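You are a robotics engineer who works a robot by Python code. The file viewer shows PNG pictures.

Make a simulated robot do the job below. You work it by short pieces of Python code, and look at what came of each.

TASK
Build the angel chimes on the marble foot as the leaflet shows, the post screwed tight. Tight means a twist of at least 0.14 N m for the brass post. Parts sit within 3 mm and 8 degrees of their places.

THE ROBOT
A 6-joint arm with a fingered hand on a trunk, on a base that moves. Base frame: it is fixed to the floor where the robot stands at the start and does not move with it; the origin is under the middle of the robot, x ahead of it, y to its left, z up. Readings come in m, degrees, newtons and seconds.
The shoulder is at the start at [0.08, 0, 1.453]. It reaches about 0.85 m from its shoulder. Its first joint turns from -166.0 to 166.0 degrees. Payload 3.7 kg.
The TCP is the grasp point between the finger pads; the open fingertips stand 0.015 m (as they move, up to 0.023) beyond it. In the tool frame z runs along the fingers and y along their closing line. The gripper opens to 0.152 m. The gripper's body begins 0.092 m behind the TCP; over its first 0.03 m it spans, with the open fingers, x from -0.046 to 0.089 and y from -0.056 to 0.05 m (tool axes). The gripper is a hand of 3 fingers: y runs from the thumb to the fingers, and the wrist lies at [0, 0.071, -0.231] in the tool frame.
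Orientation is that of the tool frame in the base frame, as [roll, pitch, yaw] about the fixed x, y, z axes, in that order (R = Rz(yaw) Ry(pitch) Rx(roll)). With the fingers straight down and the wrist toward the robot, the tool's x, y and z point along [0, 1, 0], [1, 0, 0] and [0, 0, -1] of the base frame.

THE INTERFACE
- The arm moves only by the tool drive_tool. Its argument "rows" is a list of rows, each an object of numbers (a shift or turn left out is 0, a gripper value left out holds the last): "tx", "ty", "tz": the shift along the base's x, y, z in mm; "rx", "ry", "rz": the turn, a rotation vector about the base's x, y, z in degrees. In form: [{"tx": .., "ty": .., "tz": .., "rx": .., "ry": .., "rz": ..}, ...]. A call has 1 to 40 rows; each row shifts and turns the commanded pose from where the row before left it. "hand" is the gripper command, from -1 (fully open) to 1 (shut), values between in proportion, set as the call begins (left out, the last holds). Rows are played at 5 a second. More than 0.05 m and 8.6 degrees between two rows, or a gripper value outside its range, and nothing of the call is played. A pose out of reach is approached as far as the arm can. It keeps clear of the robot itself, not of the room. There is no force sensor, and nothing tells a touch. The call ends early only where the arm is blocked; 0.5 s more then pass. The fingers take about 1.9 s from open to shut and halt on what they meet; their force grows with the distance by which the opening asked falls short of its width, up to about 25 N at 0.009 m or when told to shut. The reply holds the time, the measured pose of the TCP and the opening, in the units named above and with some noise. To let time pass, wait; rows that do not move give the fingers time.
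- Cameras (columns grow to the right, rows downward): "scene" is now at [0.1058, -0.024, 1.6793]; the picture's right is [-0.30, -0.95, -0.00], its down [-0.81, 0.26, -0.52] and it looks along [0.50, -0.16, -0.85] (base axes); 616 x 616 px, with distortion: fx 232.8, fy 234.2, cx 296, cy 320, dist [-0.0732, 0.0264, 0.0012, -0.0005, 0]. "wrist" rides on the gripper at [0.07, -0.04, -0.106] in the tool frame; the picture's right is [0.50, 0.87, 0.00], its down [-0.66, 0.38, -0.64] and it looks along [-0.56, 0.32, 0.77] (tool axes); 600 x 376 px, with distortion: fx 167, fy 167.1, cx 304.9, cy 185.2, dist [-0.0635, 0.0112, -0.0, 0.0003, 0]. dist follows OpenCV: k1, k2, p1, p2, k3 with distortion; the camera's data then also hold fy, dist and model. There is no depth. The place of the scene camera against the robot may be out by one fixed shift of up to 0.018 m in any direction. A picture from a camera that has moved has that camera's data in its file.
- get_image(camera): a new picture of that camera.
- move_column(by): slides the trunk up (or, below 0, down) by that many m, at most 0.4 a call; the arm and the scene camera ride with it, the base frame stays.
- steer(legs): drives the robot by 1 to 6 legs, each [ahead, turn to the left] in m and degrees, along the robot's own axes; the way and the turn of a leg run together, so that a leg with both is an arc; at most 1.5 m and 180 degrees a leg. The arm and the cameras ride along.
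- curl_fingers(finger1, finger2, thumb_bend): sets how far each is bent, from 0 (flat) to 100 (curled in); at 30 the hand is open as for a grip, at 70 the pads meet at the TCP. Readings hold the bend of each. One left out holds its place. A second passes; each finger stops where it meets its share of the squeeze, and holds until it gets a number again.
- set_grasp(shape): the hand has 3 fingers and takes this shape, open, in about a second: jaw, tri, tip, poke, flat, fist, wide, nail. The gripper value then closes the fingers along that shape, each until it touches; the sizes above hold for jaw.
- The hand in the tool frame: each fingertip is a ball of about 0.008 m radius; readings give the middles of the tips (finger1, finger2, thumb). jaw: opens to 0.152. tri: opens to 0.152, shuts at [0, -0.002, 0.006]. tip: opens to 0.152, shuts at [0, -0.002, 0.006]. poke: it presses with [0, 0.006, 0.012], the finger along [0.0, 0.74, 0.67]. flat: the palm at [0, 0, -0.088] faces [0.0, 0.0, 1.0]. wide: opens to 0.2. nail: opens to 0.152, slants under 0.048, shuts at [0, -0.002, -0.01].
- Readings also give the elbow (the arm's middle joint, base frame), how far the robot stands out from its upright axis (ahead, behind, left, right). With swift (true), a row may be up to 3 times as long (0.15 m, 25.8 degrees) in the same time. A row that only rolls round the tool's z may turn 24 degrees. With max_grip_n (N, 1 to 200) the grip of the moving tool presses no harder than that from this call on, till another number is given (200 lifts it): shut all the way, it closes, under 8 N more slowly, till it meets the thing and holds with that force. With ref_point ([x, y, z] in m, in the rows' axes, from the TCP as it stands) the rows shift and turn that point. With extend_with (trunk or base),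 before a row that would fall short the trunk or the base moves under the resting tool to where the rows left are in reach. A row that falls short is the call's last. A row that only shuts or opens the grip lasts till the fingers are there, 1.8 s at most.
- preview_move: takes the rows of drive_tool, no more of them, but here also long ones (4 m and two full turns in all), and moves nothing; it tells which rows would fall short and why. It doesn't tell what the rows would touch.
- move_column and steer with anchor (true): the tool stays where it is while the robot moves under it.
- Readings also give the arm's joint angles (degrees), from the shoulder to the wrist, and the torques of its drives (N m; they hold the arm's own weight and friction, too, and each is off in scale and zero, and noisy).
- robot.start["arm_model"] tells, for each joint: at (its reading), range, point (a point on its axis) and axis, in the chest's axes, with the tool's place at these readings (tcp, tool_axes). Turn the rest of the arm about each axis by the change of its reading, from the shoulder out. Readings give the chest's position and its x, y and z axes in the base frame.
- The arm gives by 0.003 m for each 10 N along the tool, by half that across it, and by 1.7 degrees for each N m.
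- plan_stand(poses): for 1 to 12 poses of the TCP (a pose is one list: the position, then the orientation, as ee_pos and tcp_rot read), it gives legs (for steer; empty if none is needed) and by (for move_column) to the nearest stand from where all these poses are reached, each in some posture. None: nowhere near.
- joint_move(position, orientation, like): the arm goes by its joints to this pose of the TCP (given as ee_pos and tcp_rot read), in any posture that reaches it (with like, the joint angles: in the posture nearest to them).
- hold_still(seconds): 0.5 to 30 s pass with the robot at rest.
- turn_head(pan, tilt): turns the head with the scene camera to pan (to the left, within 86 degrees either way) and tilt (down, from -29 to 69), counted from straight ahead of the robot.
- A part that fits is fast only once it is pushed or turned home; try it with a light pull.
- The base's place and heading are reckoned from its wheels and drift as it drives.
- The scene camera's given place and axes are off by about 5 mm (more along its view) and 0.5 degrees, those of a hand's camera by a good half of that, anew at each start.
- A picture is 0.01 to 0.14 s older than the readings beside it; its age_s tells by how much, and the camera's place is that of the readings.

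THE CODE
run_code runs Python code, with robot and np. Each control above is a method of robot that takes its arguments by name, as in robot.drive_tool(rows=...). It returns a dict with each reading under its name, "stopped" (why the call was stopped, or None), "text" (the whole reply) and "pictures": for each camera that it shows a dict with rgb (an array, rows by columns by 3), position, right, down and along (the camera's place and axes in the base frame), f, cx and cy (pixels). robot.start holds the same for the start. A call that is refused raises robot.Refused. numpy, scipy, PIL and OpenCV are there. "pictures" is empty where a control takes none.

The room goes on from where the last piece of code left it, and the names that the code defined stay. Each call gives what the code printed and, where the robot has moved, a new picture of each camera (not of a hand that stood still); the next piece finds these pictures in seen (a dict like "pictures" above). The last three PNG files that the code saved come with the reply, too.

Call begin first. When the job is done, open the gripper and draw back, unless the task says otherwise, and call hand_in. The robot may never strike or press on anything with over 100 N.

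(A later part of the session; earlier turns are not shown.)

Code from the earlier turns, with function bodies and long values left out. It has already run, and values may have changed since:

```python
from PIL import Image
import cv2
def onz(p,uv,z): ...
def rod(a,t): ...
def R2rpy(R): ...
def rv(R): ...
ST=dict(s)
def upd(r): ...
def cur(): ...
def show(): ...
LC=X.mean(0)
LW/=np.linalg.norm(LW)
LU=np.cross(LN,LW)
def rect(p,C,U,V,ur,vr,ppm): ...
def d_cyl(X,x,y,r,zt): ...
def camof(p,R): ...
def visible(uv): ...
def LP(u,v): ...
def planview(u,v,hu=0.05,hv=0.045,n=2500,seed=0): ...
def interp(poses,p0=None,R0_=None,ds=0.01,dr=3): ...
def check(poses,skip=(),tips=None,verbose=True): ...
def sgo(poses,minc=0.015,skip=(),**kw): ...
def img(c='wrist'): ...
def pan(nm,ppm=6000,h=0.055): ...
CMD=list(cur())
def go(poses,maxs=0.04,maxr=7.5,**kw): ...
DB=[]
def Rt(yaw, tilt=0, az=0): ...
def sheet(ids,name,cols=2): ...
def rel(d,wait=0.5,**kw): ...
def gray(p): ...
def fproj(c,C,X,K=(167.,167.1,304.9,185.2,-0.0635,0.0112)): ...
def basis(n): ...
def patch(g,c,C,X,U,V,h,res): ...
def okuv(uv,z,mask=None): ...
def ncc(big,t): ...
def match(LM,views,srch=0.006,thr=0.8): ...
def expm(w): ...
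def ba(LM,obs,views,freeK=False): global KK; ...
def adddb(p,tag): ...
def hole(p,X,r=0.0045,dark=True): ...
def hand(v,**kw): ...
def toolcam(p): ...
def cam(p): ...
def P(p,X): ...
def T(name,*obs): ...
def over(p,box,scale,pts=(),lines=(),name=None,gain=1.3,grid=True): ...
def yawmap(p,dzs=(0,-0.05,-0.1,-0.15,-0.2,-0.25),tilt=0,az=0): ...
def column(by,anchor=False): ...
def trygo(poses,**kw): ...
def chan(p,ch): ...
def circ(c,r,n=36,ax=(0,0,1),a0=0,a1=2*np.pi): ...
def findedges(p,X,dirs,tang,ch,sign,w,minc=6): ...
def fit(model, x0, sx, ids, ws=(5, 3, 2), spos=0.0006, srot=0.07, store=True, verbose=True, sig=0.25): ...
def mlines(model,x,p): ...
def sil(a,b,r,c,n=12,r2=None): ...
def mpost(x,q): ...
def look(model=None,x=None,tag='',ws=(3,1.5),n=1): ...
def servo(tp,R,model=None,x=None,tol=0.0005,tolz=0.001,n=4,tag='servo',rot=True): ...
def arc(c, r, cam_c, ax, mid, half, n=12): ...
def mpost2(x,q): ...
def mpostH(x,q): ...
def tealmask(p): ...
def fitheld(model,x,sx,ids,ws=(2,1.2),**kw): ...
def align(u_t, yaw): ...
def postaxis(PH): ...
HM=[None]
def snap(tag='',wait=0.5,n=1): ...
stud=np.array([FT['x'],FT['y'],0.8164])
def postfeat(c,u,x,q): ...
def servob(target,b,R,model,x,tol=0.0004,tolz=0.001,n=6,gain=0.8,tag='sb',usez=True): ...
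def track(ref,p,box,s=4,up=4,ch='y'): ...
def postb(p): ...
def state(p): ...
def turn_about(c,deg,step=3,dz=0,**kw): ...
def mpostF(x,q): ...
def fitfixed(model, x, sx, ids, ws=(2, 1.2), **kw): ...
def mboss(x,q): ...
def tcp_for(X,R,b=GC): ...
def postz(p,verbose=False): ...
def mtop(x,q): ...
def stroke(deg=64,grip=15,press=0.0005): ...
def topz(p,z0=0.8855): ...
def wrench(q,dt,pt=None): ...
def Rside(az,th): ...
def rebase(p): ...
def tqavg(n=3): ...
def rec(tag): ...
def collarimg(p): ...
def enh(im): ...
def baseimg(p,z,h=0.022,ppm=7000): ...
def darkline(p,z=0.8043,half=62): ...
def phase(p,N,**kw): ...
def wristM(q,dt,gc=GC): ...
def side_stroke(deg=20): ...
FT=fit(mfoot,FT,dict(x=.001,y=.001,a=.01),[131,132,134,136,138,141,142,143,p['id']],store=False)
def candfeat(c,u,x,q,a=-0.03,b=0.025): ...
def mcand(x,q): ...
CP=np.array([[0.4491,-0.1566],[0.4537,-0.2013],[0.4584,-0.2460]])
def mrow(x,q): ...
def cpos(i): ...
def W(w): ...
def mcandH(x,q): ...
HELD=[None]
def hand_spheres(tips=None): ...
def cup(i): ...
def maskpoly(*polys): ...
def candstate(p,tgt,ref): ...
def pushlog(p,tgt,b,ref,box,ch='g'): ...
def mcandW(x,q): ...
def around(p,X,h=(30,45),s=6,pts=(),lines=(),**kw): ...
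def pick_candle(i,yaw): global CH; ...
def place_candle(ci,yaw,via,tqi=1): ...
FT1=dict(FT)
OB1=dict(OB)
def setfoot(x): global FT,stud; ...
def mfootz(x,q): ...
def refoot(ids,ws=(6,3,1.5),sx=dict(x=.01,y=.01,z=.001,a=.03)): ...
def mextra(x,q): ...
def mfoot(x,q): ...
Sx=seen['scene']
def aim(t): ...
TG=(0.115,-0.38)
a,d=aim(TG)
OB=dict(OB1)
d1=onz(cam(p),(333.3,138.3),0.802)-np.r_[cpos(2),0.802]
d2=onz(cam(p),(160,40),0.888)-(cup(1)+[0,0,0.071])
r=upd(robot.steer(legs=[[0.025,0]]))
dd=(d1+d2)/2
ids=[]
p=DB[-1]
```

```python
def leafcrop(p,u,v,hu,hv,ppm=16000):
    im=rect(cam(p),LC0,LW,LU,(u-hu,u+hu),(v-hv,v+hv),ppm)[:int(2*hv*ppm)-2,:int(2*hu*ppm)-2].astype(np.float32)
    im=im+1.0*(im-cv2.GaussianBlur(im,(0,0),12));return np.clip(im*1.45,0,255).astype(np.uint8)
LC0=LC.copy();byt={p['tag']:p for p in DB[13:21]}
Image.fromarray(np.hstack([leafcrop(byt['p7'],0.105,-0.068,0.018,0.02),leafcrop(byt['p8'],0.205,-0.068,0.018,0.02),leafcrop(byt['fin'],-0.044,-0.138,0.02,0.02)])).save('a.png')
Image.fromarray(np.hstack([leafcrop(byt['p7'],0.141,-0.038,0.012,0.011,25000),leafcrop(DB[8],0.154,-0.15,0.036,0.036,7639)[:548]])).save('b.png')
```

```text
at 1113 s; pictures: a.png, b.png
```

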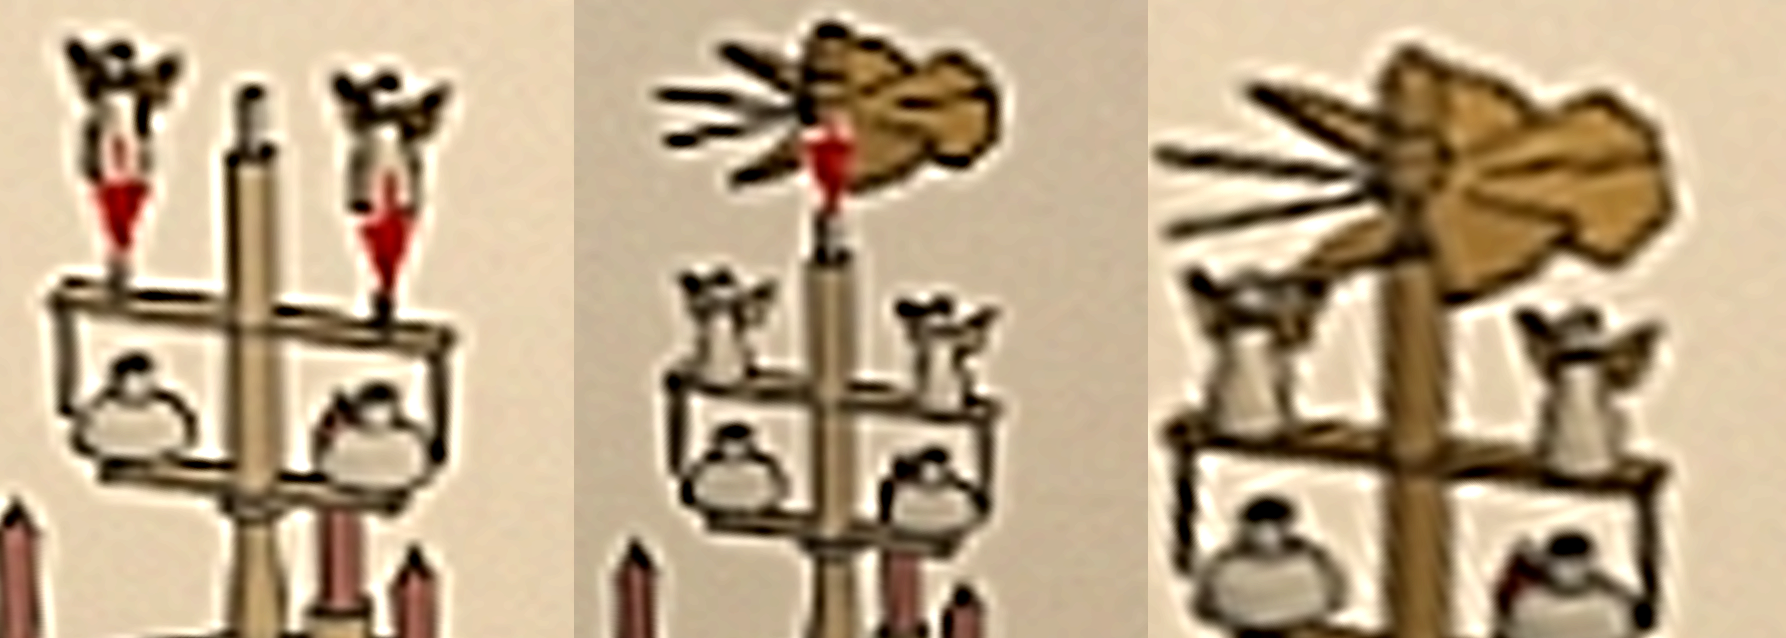

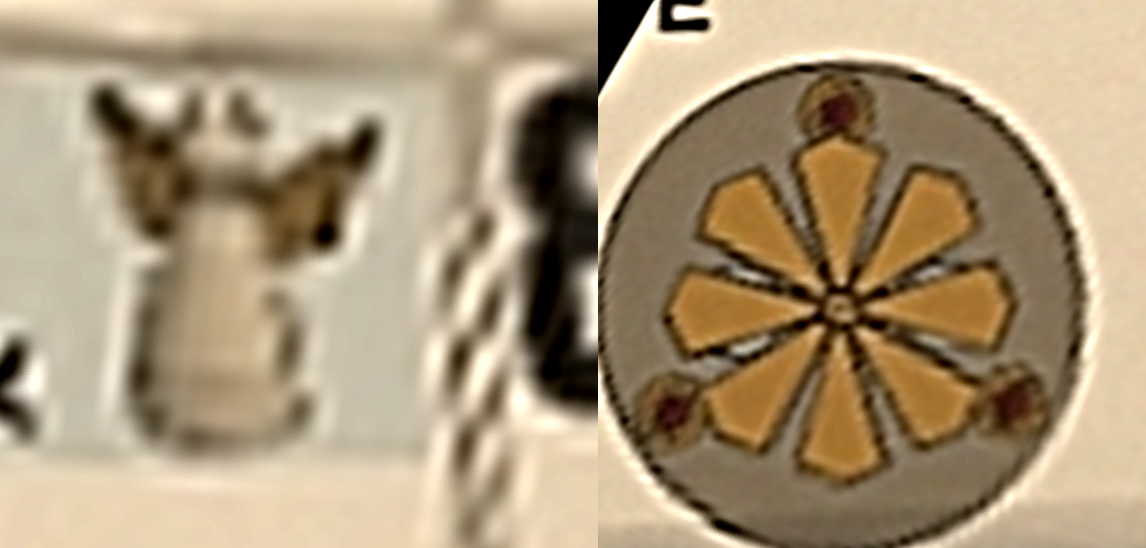

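```python
SH=np.array([0.018,0.008])
LC=LC0+[SH[0],SH[1],0]
OB.update(fan=(0.591+SH[0],-0.133+SH[1],0.066,0.85),carr=(0.614+SH[0],0.051+SH[1],0.008,0.886),barm=(0.5344+SH[0],0.043+SH[1],0.008,0.842),
  a1=(0.4195+SH[0],-0.237+SH[1],0.02,0.828),a2=(0.498+SH[0],-0.229+SH[1],0.02,0.828),b1=(0.4318+SH[0],0.0095+SH[1],0.018,0.812),b2=(0.429+SH[0],-0.052+SH[1],0.018,0.812))
OB.pop('carrb',None)
for k,t in enumerate(np.linspace(-0.065,0.065,9)): OB['cb%d'%k]=(0.614+SH[0]-0.1*t,0.051+SH[1]+t,0.008,0.845)
for k,t in enumerate(np.linspace(-0.04,0.04,2)): OB['bp%d'%k]=(0.5344+SH[0]-0.1*t,0.043+SH[1]+t,0.006,0.816)
for i in range(3): OB['h%d'%(i+1)]=(CP[i][0]+SH[0],CP[i][1]+SH[1],0.011,0.802)
sgo([(np.array([0.68,-0.33,1.05]),Rt(-115)),(np.array([0.58,-0.15,0.95]),Rt(-110))])
n0=len(DB)
for pp_,R in (((0.56,-0.03,0.91),Rt(-125)),((0.552,0.05,0.885),Rt(-130)),((0.552,0.05,0.875),Rt(-95)),((0.552,0.05,0.875),Rt(-58)),((0.50,0.04,0.86),Rt(-160,15,45))):
    if trygo([(np.array(pp_),R)]): look(None,tag='barm')
sheet(list(range(n0,len(DB))),'a.png')
```

```text
clear 0.017 post margin 7.7 jump 3.0 q_end [ -29.   20.    0.  109.  -32. -102. -138.]
clear 0.050 fan margin 11.2 jump 2.7 q_end [ -44.   31.    0.   81.  -40. -104. -107.]
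248 barm ee [ 0.5596 -0.026   0.9117] err mm [-0.4  4.   1.7] deg [ 0.06  0.08 -0.1 ] chest [ 0.1327 -0.3543  1.3562]
clear 0.031 barm margin 11.2 jump 4.5 q_end [-50.  44.   0.  50. -39. -98. -87.]
249 barm ee [0.5537 0.0524 0.8825] err mm [ 1.7  2.4 -2.5] deg [-0.32  0.4  -0.1 ] chest [ 0.1327 -0.3541  1.3562]
clear 0.022 barm margin 19.6 jump 2.8 q_end [ -49.   35.    0.   67.  -34.  -81. -119.]
250 barm ee [0.5539 0.053  0.8756] err mm [1.9 3.  0.6] deg [-0.07  0.31 -0.  ] chest [ 0.1327 -0.3542  1.3562]
clear 0.022 barm margin 13.5 jump 3.3 q_end [ -45.   29.    0.   77.  -13.  -68. -158.]
251 barm ee [0.5529 0.0523 0.8769] err mm [0.9 2.3 1.9] deg [0.08 0.05 0.1 ] chest [ 0.1327 -0.3541  1.3562]
clear 0.013 barm margin 2.9 jump 3.6 q_end [ -54.   31.    0.   71.  -35. -112.  -53.]
path not safe
at 1124 s; pictures: scene, wrist, a.png
```

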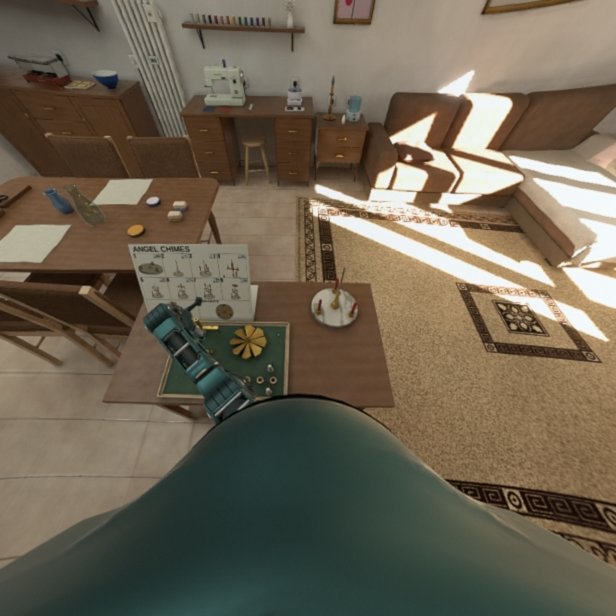

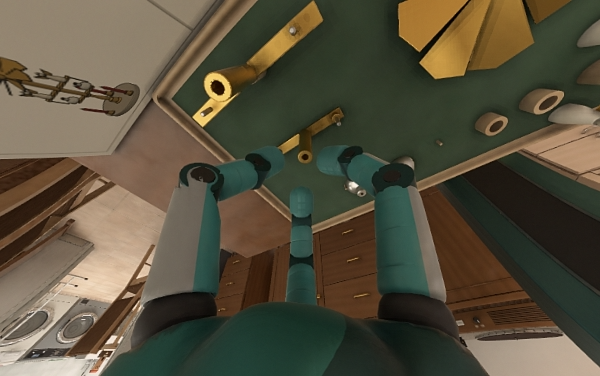

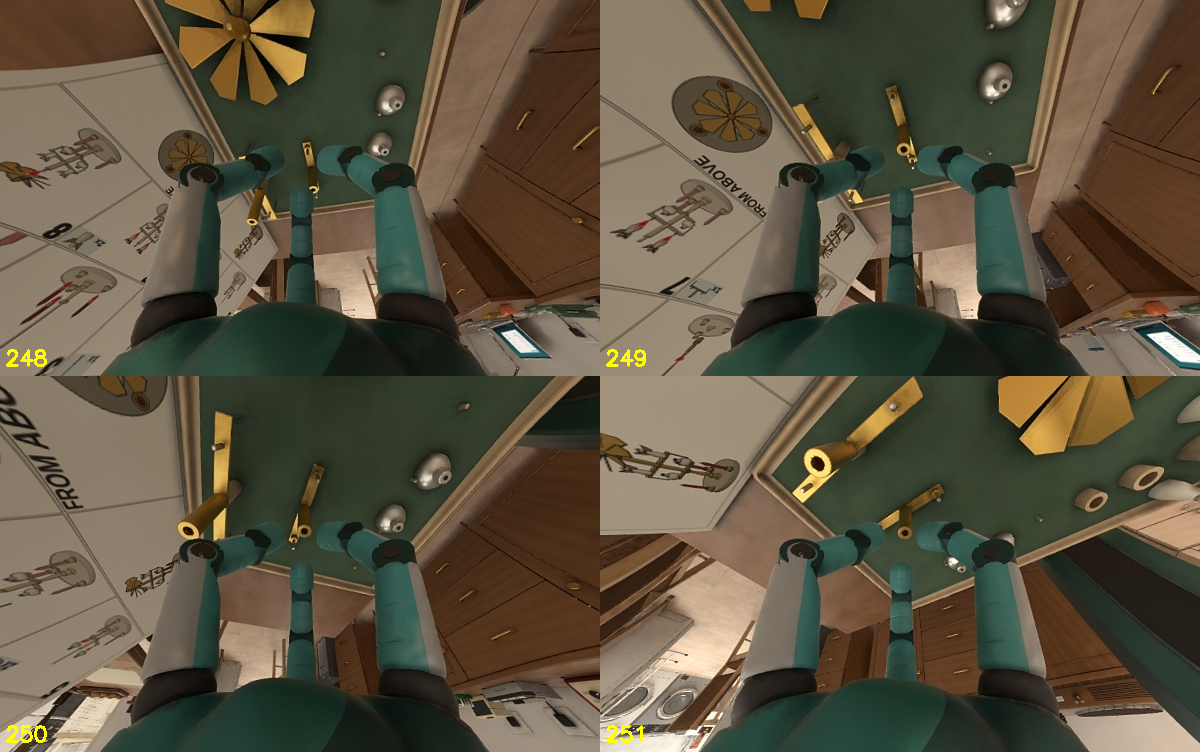

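```python
def line(a,b,d,n=12):
    a=np.array(a,float);b=np.array(b,float);t=np.linspace(0,1,n)[:,None];u=(b-a)/np.linalg.norm(b-a)
    return a+(b-a)*t,np.tile(d,(n,1)),np.tile(u,(n,1))
def armfeat(top,u,e,D,q,sleeve=(0.008,0.03),ring=True,ch='rb'):
    u=u/np.linalg.norm(u);e=e-u*(e@u);e/=np.linalg.norm(e);n=np.cross(u,e);F=[]
    if ring:
        F.append(circ(top,D['ri'],14,u)+('r',1));F.append(arc(top,D['ro'],q['c'],u,180,85,10)+(ch,-1))
    if sleeve: F+=[f+(ch,-1) for f in sil(top-u*sleeve[0],top-u*sleeve[1],D['ro'],q['c'],8)]
    b=top-u*D['h']
    for se in (1,-1):
        for sn in (1,-1):
            a0=b+e*se*0.012+n*sn*D['w'];a1=b+e*se*(D['L']-0.003)+n*sn*D['w']
            dn=-u*D['t'] if (q['c']-(a0+a1)/2)@n*sn>0 else 0*u
            F.append(line(a0+dn,a1+dn,n*sn,10)+(ch,-1))
        a0=b+e*se*D['L'];dn=-u*D['t'] if (q['c']-a0)@e*se>0 else 0*u
        F.append(line(a0-n*D['w']*.6+dn,a0+n*D['w']*.6+dn,e*se,4)+(ch,-1))
    return F
def marm(x,q): return armfeat(np.array([x['x'],x['y'],x['z']]),np.array([0,0,1.]),np.array([np.cos(x['a']),np.sin(x['a']),0]),x,q)
BA0=dict(x=0.5344,y=0.0432,z=0.8405,a=np.radians(95.8),ri=0.0035,ro=0.007,h=0.0515,w=0.005,L=0.048,t=0.004)
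SA=dict(x=.001,y=.001,z=.001,a=.03,ri=.001,ro=.001,h=.003,w=.001,L=.003,t=.002)
BA0=fitfixed(marm,BA0,SA,[0,1,2,3,8,9,10,11,20],ws=(2.5,1.5,1.2))
CA0=dict(x=0.6139,y=0.0513,z=0.8835,a=np.radians(95.8),ri=0.0035,ro=0.007,h=0.055,w=0.005,L=0.066,t=0.004)
CA0=fitfixed(marm,CA0,SA,[0,1,2,7,11,20],ws=(2.5,1.5,1.2))
ids=[248,249,250,251]
def mtwo(x,q): return marm(dict(BA0,x=x['x'],y=x['y'],z=BA0['z']+x['dz'],a=x['a']),q)+marm(dict(CA0,x=x['x2'],y=x['y2'],z=CA0['z']+x['dz'],a=x['a2']),q)
b_=onz(cam(DB[251]),(305,157),0.8405);c_=onz(cam(DB[251]),(217.7,86),0.8835);print(b_,c_)
TW=fit(mtwo,dict(x=b_[0],y=b_[1],x2=c_[0],y2=c_[1],dz=0,a=BA0['a'],a2=CA0['a']),dict(x=.003,y=.003,x2=.003,y2=.003,dz=.001,a=.02,a2=.02),ids,ws=(3,2,1.2),verbose=2)
Image.fromarray(np.hstack([over(DB[251],(180,0,360,180),4.5,[],mlines(mtwo,TW,DB[251])),over(DB[250],(170,0,350,180),4.5,[],mlines(mtwo,TW,DB[250]))])).save('a.png')
```

```text
edges 737 med px 0.129 x=0.5343(0.02) y=0.0432(0.03) z=0.8409(0.11) a=1.6730(0.68) ri=0.0033(0.03) ro=0.0067(0.04) h=0.0516(0.18) w=0.0059(0.03) L=0.0480(0.06) t=0.0008(0.28)
edges 464 med px 0.104 x=0.6140(0.04) y=0.0513(0.03) z=0.8835(0.07) a=1.6725(0.73) ri=0.0033(0.04) ro=0.0067(0.03) h=0.0545(0.13) w=0.0058(0.06) L=0.0640(0.08) t=0.0012(0.26)
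[0.5493 0.0504 0.8405] [0.6301 0.0587 0.8835]
edges 520 med px 0.133 x=0.5507(0.30) y=0.0501(0.31) x2=0.6303(0.30) y2=0.0589(0.31) dz=0.0005(0.30) a=1.6791(1.34) a2=1.6787(1.01)
[[-0.56  0.23 -0.16 -0.04  0.    0.03]
 [ 0.47  0.07  0.43 -0.02  0.02 -0.  ]
 [-0.51 -0.44 -0.03 -0.02  0.03 -0.02]
 [ 0.54  0.14 -0.42 -0.01  0.04  0.  ]]
at 1124 s; pictures: a.png
```

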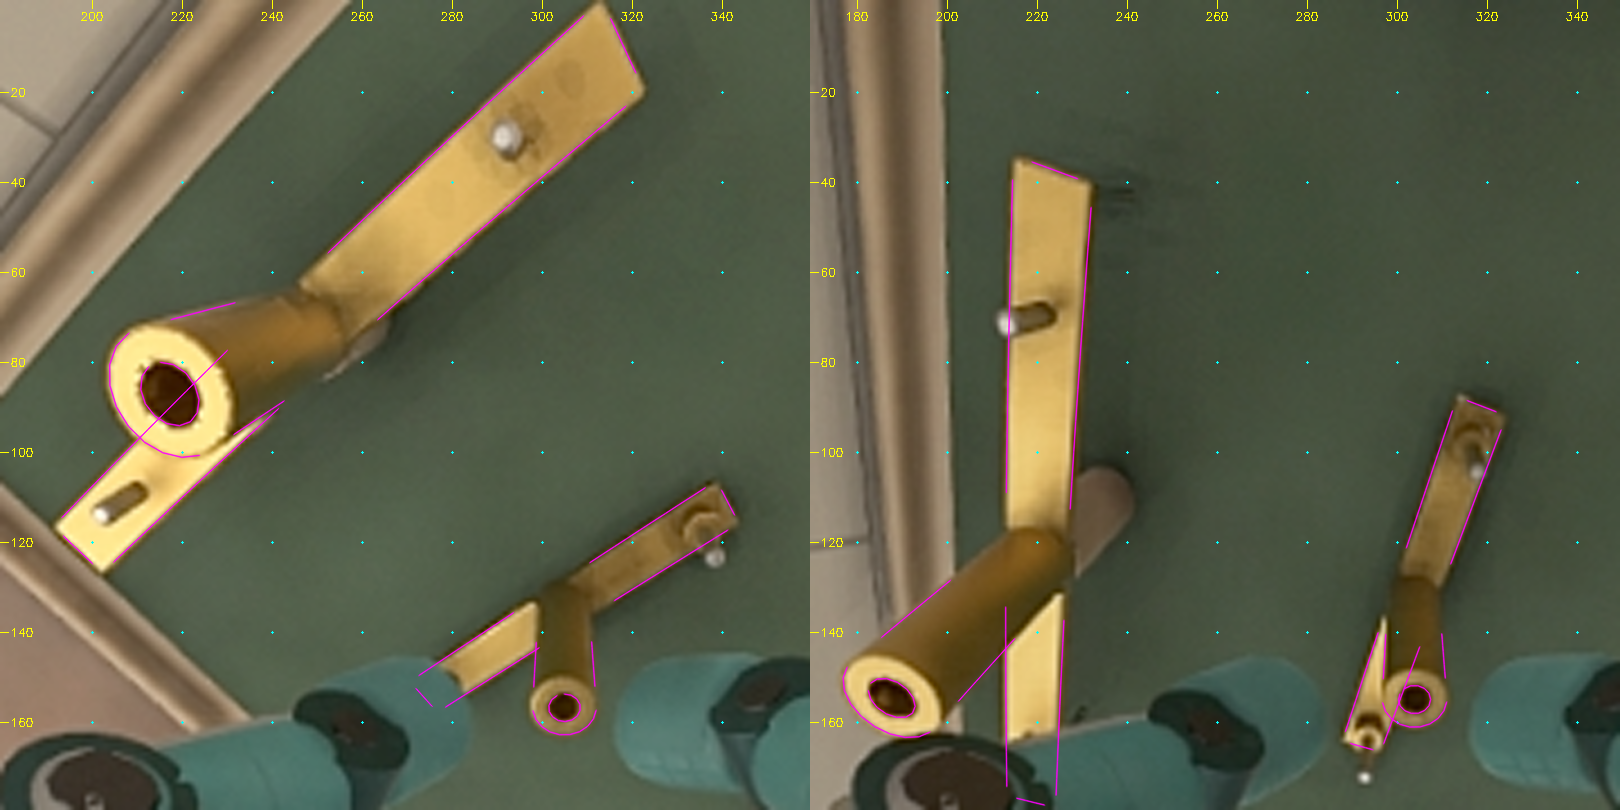

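```python
BA=dict(BA0,x=TW['x'],y=TW['y'],z=BA0['z']+TW['dz'],a=TW['a']);CA=dict(CA0,x=TW['x2'],y=TW['y2'],z=CA0['z']+TW['dz'],a=TW['a2'])
OB['carr']=(CA['x'],CA['y'],0.007,0.885);OB['barm']=(BA['x'],BA['y'],0.007,0.842)
rebase(DB[251]);hand(W(0.028))
Rg=Rt(-125);X=np.array([BA['x'],BA['y'],BA['z']-0.0095]);GC0=np.array([0,-0.0007,0.006])
sgo([(X+[0,0,0.04]-Rg@GC0,Rg)],minc=0.01)
p=servob(X+[0,0,0.04],GC0,Rg,mtwo,TW,tol=0.0015,tolz=0.002)
sgo([(CMD[0]-[0,0,0.04],CMD[1])],skip=('barm',),minc=0.005,maxs=0.012)
p=servob(X,GC0,Rg,mtwo,TW,tol=0.0005,tolz=0.001);pre=p
hand(W(0.018));hand(W(0.0105));p=look(mtwo,TW);print(ST['fingertips'],ST['gripper_width']);pg=p
def marmH(x,q):
    top=q['t']+q['R']@np.array([x['x'],x['y'],x['z']]);u=q['R']@np.array([x['ax'],x['ay'],-1.]);e=q['R']@np.array([np.cos(x['a']),np.sin(x['a']),0])
    return armfeat(top,u,e,x,q,sleeve=None)
def toH(x,p):
    t=p['Rt'].T@(np.array([x['x'],x['y'],x['z']])-p['t']);u=p['Rt'].T@[0,0,1.];e=p['Rt'].T@[np.cos(x['a']),np.sin(x['a']),0]
    return dict(x,x=t[0],y=t[1],z=t[2],ax=u[0],ay=u[1],a=np.arctan2(e[1],e[0]))
BH=toH(BA,pre);print({k:round(float(v),4) for k,v in BH.items()})
go([(CMD[0]+[0,0,0.02],CMD[1])],maxs=0.003);go([(CMD[0]+[0,0,0.02],CMD[1])],maxs=0.01)
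p=look(None,n=3)
SXA=dict(x=.002,y=.002,z=.0005,ax=.04,ay=.04,a=.05)
def fitA(p,x0,ws=(3,2,1.2),**kw):
    m=p.pop('mask',None)
    try: return fit(marmH,x0,SXA,[p['id']],ws=ws,store=False,**kw)
    finally:
        if m is not None: p['mask']=m
BH=fitA(p,BH)
Image.fromarray(np.hstack([over(pre,(270,85,335,200),7,[],mlines(marm,BA,pre)),over(pg,(270,85,335,200),7,[],[]),over(p,(270,85,335,200),7,[],mlines(marmH,BH,p))])).save('a.png')
```

```text
clear 0.022 barm margin 16.9 jump 3.5 q_end [-50.  43.   0.  52. -39. -95. -91.]
252 sb ee [0.548  0.0496 0.8781] err mm [-2.1 -0.9  0.2] deg [-0.22  0.03  0.1 ] chest [ 0.1327 -0.3542  1.3562]
   off mm [ 1.89 -0.37 -0.16] deg [ 0.19 -0.08 -0.04]
253 sb ee [0.5494 0.0501 0.8775] err mm [-2.2 -0.1 -0.3] deg [-0.14 -0.02  0.1 ] chest [ 0.1327 -0.3542  1.3562]
   off mm [0.73 0.7  0.42] deg [ 0.14 -0.03 -0.01]
clear 0.012 bp1 margin 22.1 jump 4.0 q_end [-50.  45.   0.  39. -39. -86. -84.]
254 sb ee [0.5508 0.0516 0.8359] err mm [-0.8  1.4 -1.9] deg [-0.36  0.01 -0.4 ] chest [ 0.1327 -0.3541  1.3562]
   off mm [-0.67 -1.1   1.15] deg [ 0.4  -0.1   0.51]
255 sb ee [0.5501 0.0497 0.8389] err mm [-1.   0.4  0.2] deg [-0.57  0.4  -0.6 ] chest [ 0.1327 -0.3542  1.3562]
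   off mm [-0.2   0.08 -0.4 ] deg [ 0.6 -0.4  0.6]
256  ee [0.5501 0.0505 0.8386] err mm [-1.   1.2 -0.1] deg [-0.49  0.35 -0.6 ] chest [ 0.1328 -0.3541  1.3562]
[[0.0107, 0.0061, 0.0046], [-0.0103, 0.0063, 0.0047], [-0.0003, -0.0125, 0.004]] 0.0142
{'x': 0.0002, 'y': -0.0005, 'z': -0.0031, 'a': 2.4119, 'ri': 0.0033, 'ro': 0.0067, 'h': 0.0516, 'w': 0.0059, 'L': 0.048, 't': 0.0008, 'ax': 0.0126, 'ay': -0.0003}
257  ee [0.5517 0.0493 0.8776] err mm [ 0.6 -0.  -1.1] deg [ 0.08 -0.06 -0.4 ] chest [ 0.1327 -0.3542  1.3562]
edges 41 med px 0.104 x=0.0010(0.32) y=0.0006(0.19) z=-0.0033(0.44) ax=0.0152(5.75) ay=0.0108(4.85) a=2.4301(5.50)
at 1139 s; pictures: scene, wrist, a.png
```

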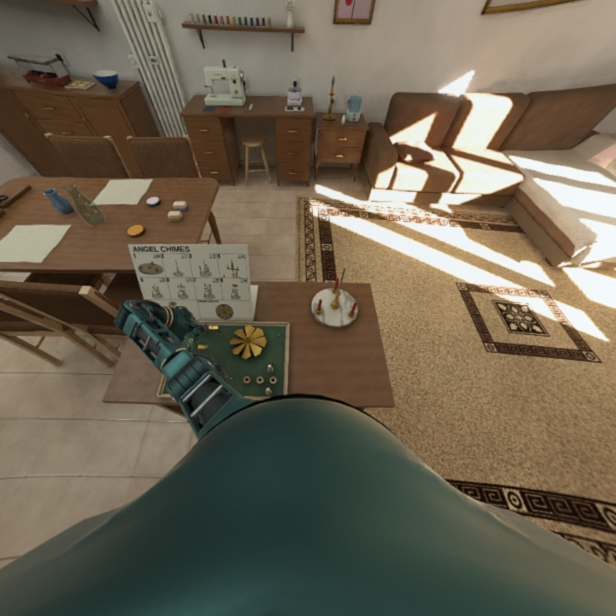

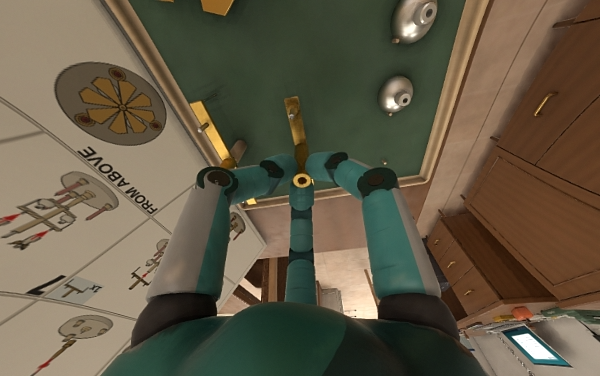

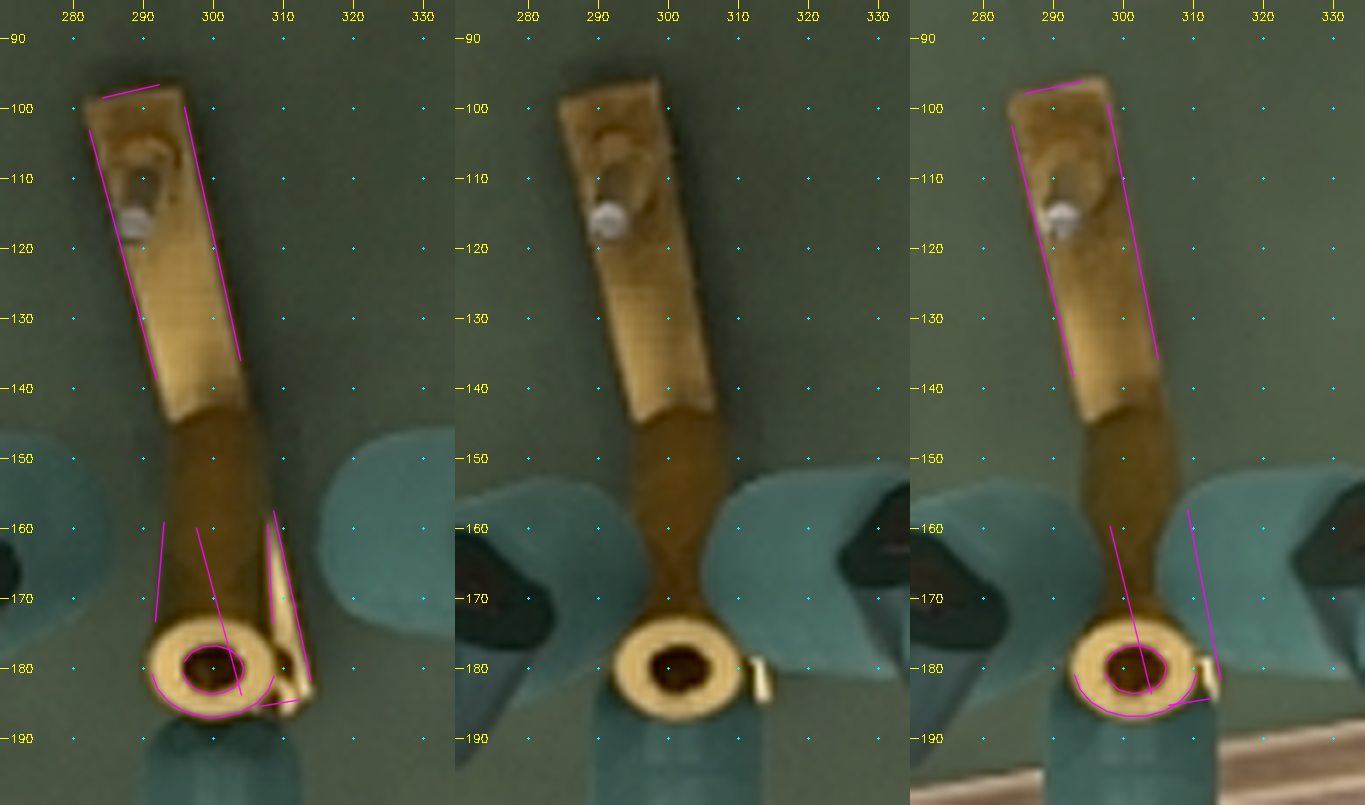

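```python
def armaxes(H,Ltot):
    u=np.array([H['ax'],H['ay'],-1.]);u/=np.linalg.norm(u);e=np.array([np.cos(H['a']),np.sin(H['a']),0]);e-=u*(e@u);e/=np.linalg.norm(e)
    return np.array([H['x'],H['y'],H['z']])-u*Ltot,u,e
def orient(u,e,az,yaw0):
    # hand orientation with u up and e along azimuth az (mod 180), nearest to yaw0
    R=align(u,yaw0);w=R@e;d=(az-np.degrees(np.arctan2(w[1],w[0]))+90)%180-90
    return rod(np.array([0,0,1.]),np.radians(d))@R
def heldarm(H,Ltot,wires=0):
    b,u,e=armaxes(H,Ltot);S=[np.r_[b+u*(0.007+t),0.007] for t in np.linspace(0,Ltot-0.014,5)]
    S+=[np.r_[b+u*0.006+e*t,0.007] for t in np.linspace(-H['L']+0.003,H['L']-0.003,9)]
    if wires: S+=[np.r_[b-u*z+e*sg*(H['L']-0.004),0.003] for sg in (1,-1) for z in np.linspace(0,wires,6)]
    return S
for k in ('barm','bp0','bp1'): OB.pop(k)
HELD[0]=heldarm(BH,0.056);b_t,u_t,e_t=armaxes(BH,0.056)
AZ=np.degrees(FT['a'])+90;Rp=orient(u_t,e_t,AZ,-130);print(R2rpy(Rp),b_t)
tip=np.array([FT['x'],FT['y'],1.0205])
HM[0]=maskpoly([(280,93),(301,92),(312,140),(317,190),(288,192),(290,140)])
rebase(p)
sgo([(np.array([0.55,0.04,0.93]),Rt(-120)),(np.array([0.62,-0.12,0.98]),Rt(-115)),(np.array([0.72,-0.32,1.09]),Rt(-120)),(tip+[0,0,0.025]-Rp@b_t,Rp)],minc=0.012,maxs=0.02,maxr=4)
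p=servo(tip+[0,0,0.025]-Rp@b_t,Rp,mfoot,FT,tol=0.0015,tolz=0.002,n=2)
BH=fitA(p,BH,ws=(2,1.2))
over(p,(240,40,360,200),6,[tip],mlines(marmH,BH,p)+mlines(mfoot,FT,p),'a.png');
```

```text
[ 179.3831   -0.8718 -129.3456] [ 0.0001 -0.      0.0527]
clear 0.023 post margin 7.3 jump 3.2 q_end [  13.   60.    0.   62.  -21.  -89. -152.]
258 servo ee [ 0.8118 -0.4389  1.0985] err mm [-2.  -0.1  0.3] deg [-0.05  0.15  0.34] chest [ 0.133  -0.3545  1.3562]
   off mm [ 2.28  0.08 -0.17] deg [ 0.02 -0.18 -0.39]
259 servo ee [ 0.8145 -0.4385  1.098 ] err mm [-1.3  0.3 -0.1] deg [-0.12  0.21  0.26] chest [ 0.133  -0.3545  1.3562]
   off mm [-0.31 -0.    0.08] deg [ 0.12 -0.12  0.04]
edges 32 med px 0.135 x=0.0008(0.32) y=0.0004(0.19) z=-0.0034(0.45) ax=0.0109(5.92) ay=0.0175(4.85) a=2.4492(4.15)
at 1149 s; pictures: scene, wrist, a.png
```

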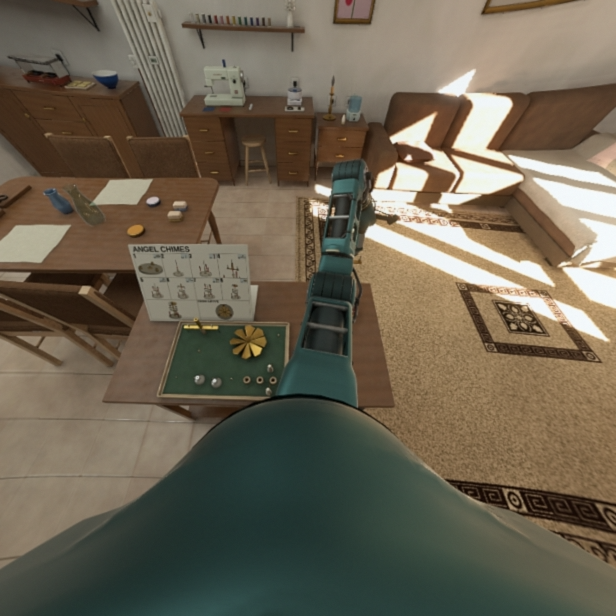

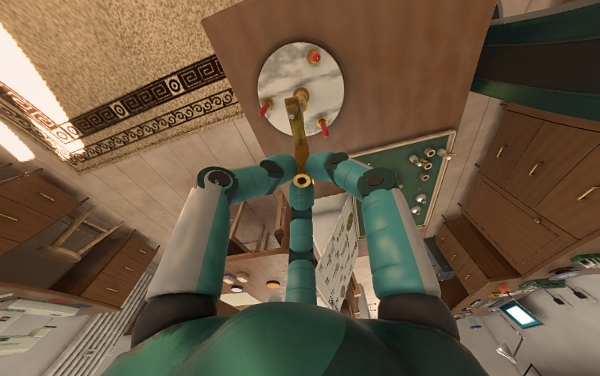

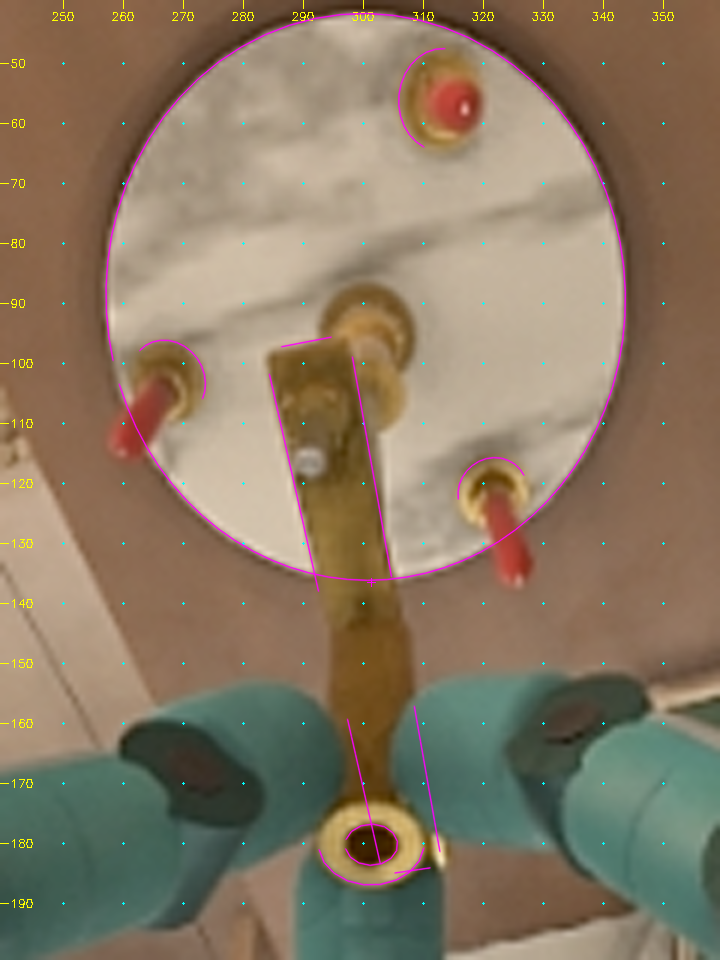

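```python
import inspect
print(BH, tip, AZ)
print(CMD)
print(cur())
print(OB)
```

```text
{'x': np.float64(0.0008283574550628453), 'y': np.float64(0.00041251786552403357), 'z': np.float64(-0.0033700947195040055), 'a': np.float64(2.4492374089973175), 'ri': np.float64(0.0033202068564347756), 'ro': np.float64(0.006670296613816655), 'h': np.float64(0.05158718358119972), 'w': np.float64(0.005904378819663343), 'L': np.float64(0.04804541160693658), 't': np.float64(0.0007950357891907548), 'ax': np.float64(0.010905299397931643), 'ay': np.float64(0.017528668214695474)} [ 0.8128 -0.4392  1.0205] 91.41560565547447
[array([ 0.8158, -0.4388,  1.0981]), array([[-0.6381, -0.7698, -0.0155],
       [-0.7698,  0.6383, -0.0046],
       [ 0.0135,  0.009 , -0.9999]])]
(array([ 0.8145, -0.4385,  1.098 ]), array([[-0.6346, -0.7726, -0.0192],
       [-0.7726,  0.6348, -0.0068],
       [ 0.0175,  0.0105, -0.9998]]))
{'fan': (np.float64(0.609), np.float64(-0.125), 0.066, 0.85), 'carr': (np.float64(0.6302685625587875), np.float64(0.058910989228869455), 0.007, 0.885), 'a1': (np.float64(0.4375), np.float64(-0.22899999999999998), 0.02, 0.828), 'a2': (np.float64(0.516), np.float64(-0.221), 0.02, 0.828), 'b1': (np.float64(0.44980000000000003), np.float64(0.0175), 0.018, 0.812), 'b2': (np.float64(0.447), np.float64(-0.044), 0.018, 0.812), 'foot': (np.float64(0.8128100437134294), np.float64(-0.43922076961197326), 0.096, np.float64(0.7999757567031603)), 'post': (np.float64(0.8128100437134294), np.float64(-0.43922076961197326), 0.004, np.float64(1.02097575670316)), 'collar': (np.float64(0.8128100437134294), np.float64(-0.43922076961197326), 0.013, np.float64(0.8859757567031603)), 'cup0': (np.float64(0.8887034324830837), np.float64(-0.43734529156944935), 0.011, np.float64(0.8179757567031603)), 'cup1': (np.float64(0.7732391376995366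), np.float64(-0.3744329059794259), 0.011, np.float64(0.8179757567031603)), 'cup2': (np.float64(0.7764875609576678), np.float64(-0.5058841112870445), 0.011, np.float64(0.8179757567031603)), 'h1': (np.float64(0.4671), np.float64(-0.14859999999999998), 0.011, 0.802), 'kA': (np.float64(0.7732391376995366), np.float64(-0.3744329059794259), 0.006, np.float64(0.8899757567031603)), 'h2': (np.float64(0.4717), np.float64(-0.1933), 0.011, 0.802), 'kB': (np.float64(0.7764875609576678), np.float64(-0.5058841112870445), 0.006, np.float64(0.8899757567031603)), 'h3': (np.float64(0.4764), np.float64(-0.238), 0.011, 0.802), 'kC': (np.float64(0.8887034324830837), np.float64(-0.43734529156944935), 0.006, np.float64(0.8899757567031603)), 'cb0': (np.float64(0.6385), np.float64(-0.006000000000000005), 0.008, 0.845), 'cb1': (np.float64(0.636875), np.float64(0.010249999999999995), 0.008, 0.845), 'cb2': (np.float64(0.63525), np.float64(0.026499999999999996), 0.008, 0.845), 'cb3': (np.float64(0.633625), np.float64(0.042749999999999996), 0.008, 0.845), 'cb4': (np.float64(0.632), np.float64(0.059), 0.008, 0.845), 'cb5': (np.float64(0.630375), np.float64(0.07525), 0.008, 0.845), 'cb6': (np.float64(0.62875), np.float64(0.0915), 0.008, 0.845), 'cb7': (np.float64(0.627125), np.float64(0.10775), 0.008, 0.845), 'cb8': (np.float64(0.6255000000000001), np.float64(0.124), 0.008, 0.845)}
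at 1149 s; pictures: none, as the robot has not moved
```

```python
b_t,u_t,e_t=armaxes(BH,0.056)
Rn=orient(u_t,e_t,AZ,-130)
print(b_t,u_t,e_t, np.degrees(rv(Rn@Rp.T)))
p=look(mfoot,FT,'pre',n=2)
dR=Rn@p['Rt'].T
print('rot corr',np.degrees(rv(dR)))
bot=p['t']+p['Rt']@b_t;print('bottom-tip',(bot-tip)*1e3)
Rp=Rn
# rotate about bottom and go down
newR=dR@CMD[1]
tgt=tip+[0,0,0.012]
newp=CMD[0]+(tgt-Rn@b_t-p['t'])
go([(newp,newR)],maxs=0.008)
p=servob(tip+[0,0,0.004]+[0,0,0.006],b_t,Rp,mfoot,FT,n=2)
BH2=fitA(p,BH);print(armaxes(BH2,0.056))
print(p['tq'])
over(p,(150,0,500,330),3,pts=[tip],lines=mlines(marmH,BH2,p)+mlines(mfoot,FT,p),name='a.png');
```

```text
[ 0.0002 -0.0006  0.0526] [ 0.0109  0.0175 -0.9998] [-0.7698  0.6383  0.0028] [0.4352 0.147  1.0942]
260 pre ee [ 0.8144 -0.4385  1.0979] err mm [-1.4  0.3 -0.2] deg [-0.12  0.21  0.26] chest [ 0.1329 -0.3545  1.3562]
rot corr [0.5624 0.0314 1.1346]
bottom-tip [ 0.4604 -0.5198 24.9218]
261 sb ee [ 0.8151 -0.4403  1.0849] err mm [-0.2 -1.5 -0.3] deg [0.22 0.34 0.12] chest [ 0.133  -0.3545  1.3562]
   off mm [-0.48  0.6  -2.33] deg [-0.38 -0.17  0.09]
262 sb ee [ 0.8157 -0.4392  1.085 ] err mm [ 0.8 -0.9  1.7] deg [0.22 0.34 0.12] chest [ 0.1329 -0.3545  1.3562]
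   off mm [-0.42  0.1  -1.09] deg [-0.41 -0.18  0.12]
263 sb ee [ 0.8145 -0.4399  1.0831] err mm [-0.1 -1.7  0.7] deg [0.22 0.34 0.12] chest [ 0.1329 -0.3545  1.3562]
   off mm [-0.09  0.5   0.2 ] deg [-0.38 -0.1   0.11]
edges 38 med px 0.124 x=0.0006(0.32) y=0.0003(0.19) z=-0.0034(0.45) ax=-0.0031(5.59) ay=0.0043(4.73) a=2.4056(4.12)
(array([0.0008, 0.0001, 0.0526]), array([-0.0031,  0.0043, -1.    ]), array([-0.7412,  0.6713,  0.0052]))
[ 0.3  27.4   0.33  5.72 -0.35  0.6   0.  ]
at 1153 s; pictures: scene, wrist, a.png
```

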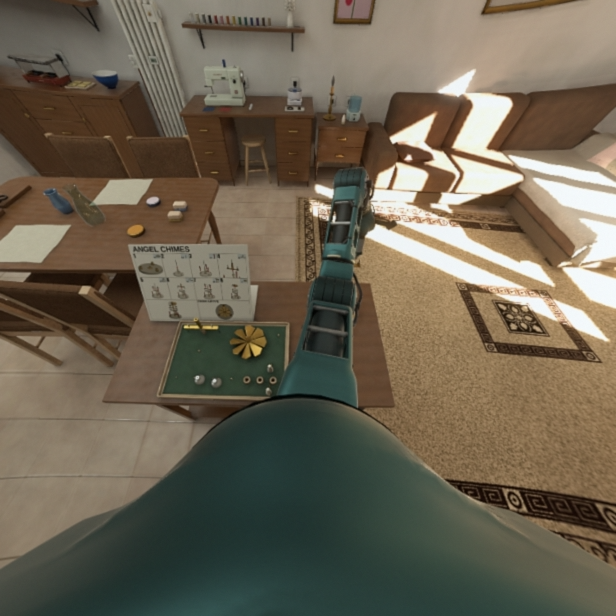

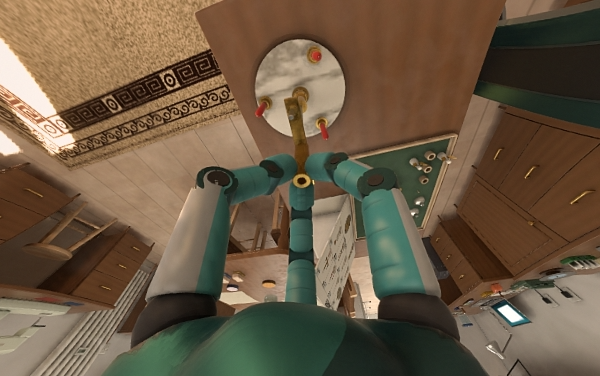

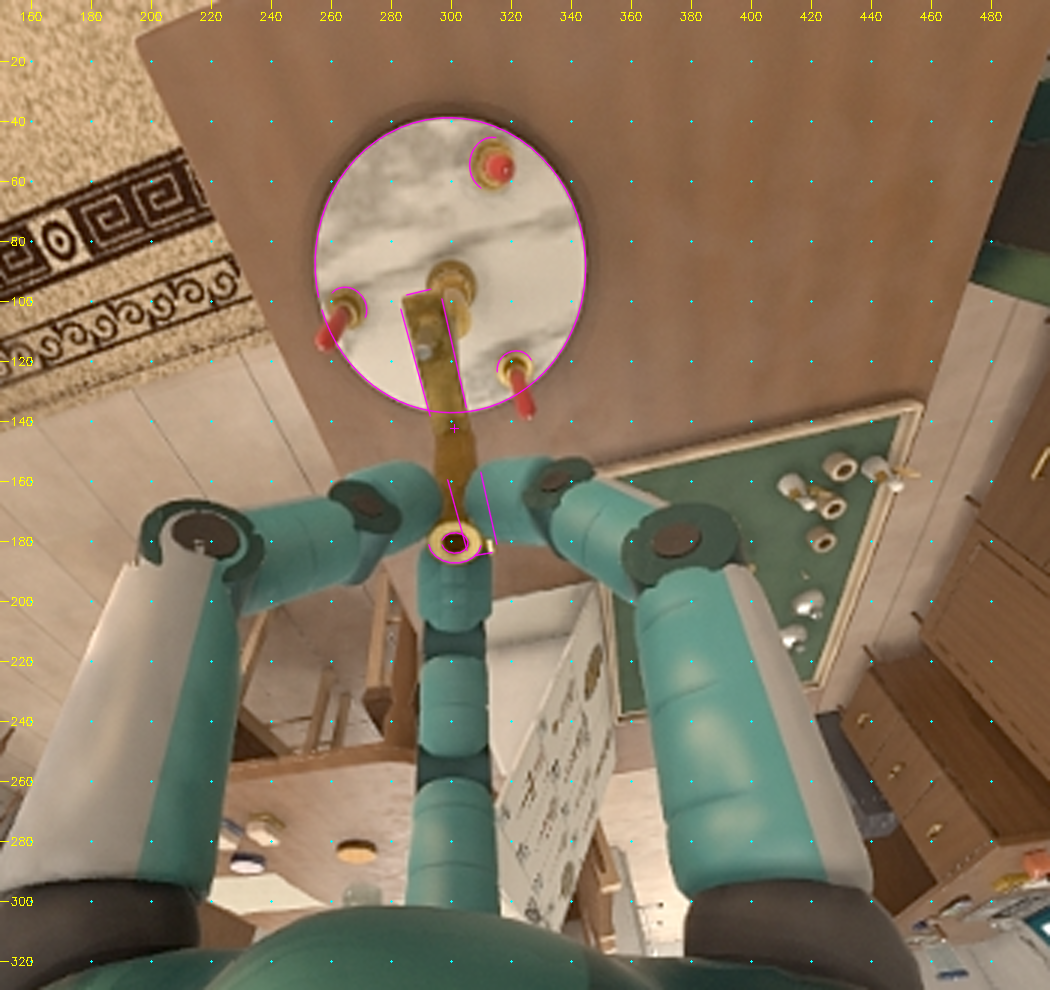

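```python
print(SXA)
for i in range(254,264):
    if i<len(DB) if isinstance(DB,list) else i in DB:
        H=fitA(DB[i],BH,verbose=False);b,u,e=armaxes(H,0.056);print(i,(b*1e3).round(2),u.round(4),round(H['a'],4),round(H['x']*1e3,2),round(H['y']*1e3,2),round(H['z']*1e3,2))
ims=[over(DB[i],(275,85,330,200),8,lines=mlines(marmH,BH,DB[i]),grid=False) for i in (259,260,263)]
Image.fromarray(np.hstack(ims)).save('a.png')
```

```text
{'x': 0.002, 'y': 0.002, 'z': 0.0005, 'ax': 0.04, 'ay': 0.04, 'a': 0.05}
254 [ 0.79 -0.59 51.82] [ 0.0109 -0.0048 -0.9999] 2.4107 1.4 -0.86 -4.18
255 [-0.54 -0.38 52.51] [ 0.0191 -0.0063 -0.9998] 2.4115 0.53 -0.73 -3.48
256 [ 0.27  0.77 52.57] [ 0.0142 -0.0065 -0.9999] 2.4319 1.06 0.4 -3.42
257 [ 0.08 -0.08 52.5 ] [ 0.0191  0.0105 -0.9998] 2.4339 1.15 0.51 -3.49
258 [ 1.03  0.63 52.55] [-0.0051 -0.0069 -1.    ] 2.4119 0.75 0.25 -3.45
259 [ 0.24 -0.55 52.53] [ 0.0116  0.0166 -0.9998] 2.4489 0.89 0.38 -3.46
260 [ 0.9   0.63 52.63] [-0.0027 -0.0056 -1.    ] 2.4133 0.75 0.32 -3.36
261 [ 0.2  -0.28 52.64] [ 0.0048  0.0143 -0.9999] 2.4319 0.46 0.52 -3.35
262 [ 0.31  0.44 52.63] [ 0.0101  0.0004 -0.9999] 2.4339 0.88 0.46 -3.37
263 [ 0.78  0.09 52.57] [-0.0031  0.0043 -1.    ] 2.4056 0.61 0.33 -3.43
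at 1153 s; pictures: a.png
```

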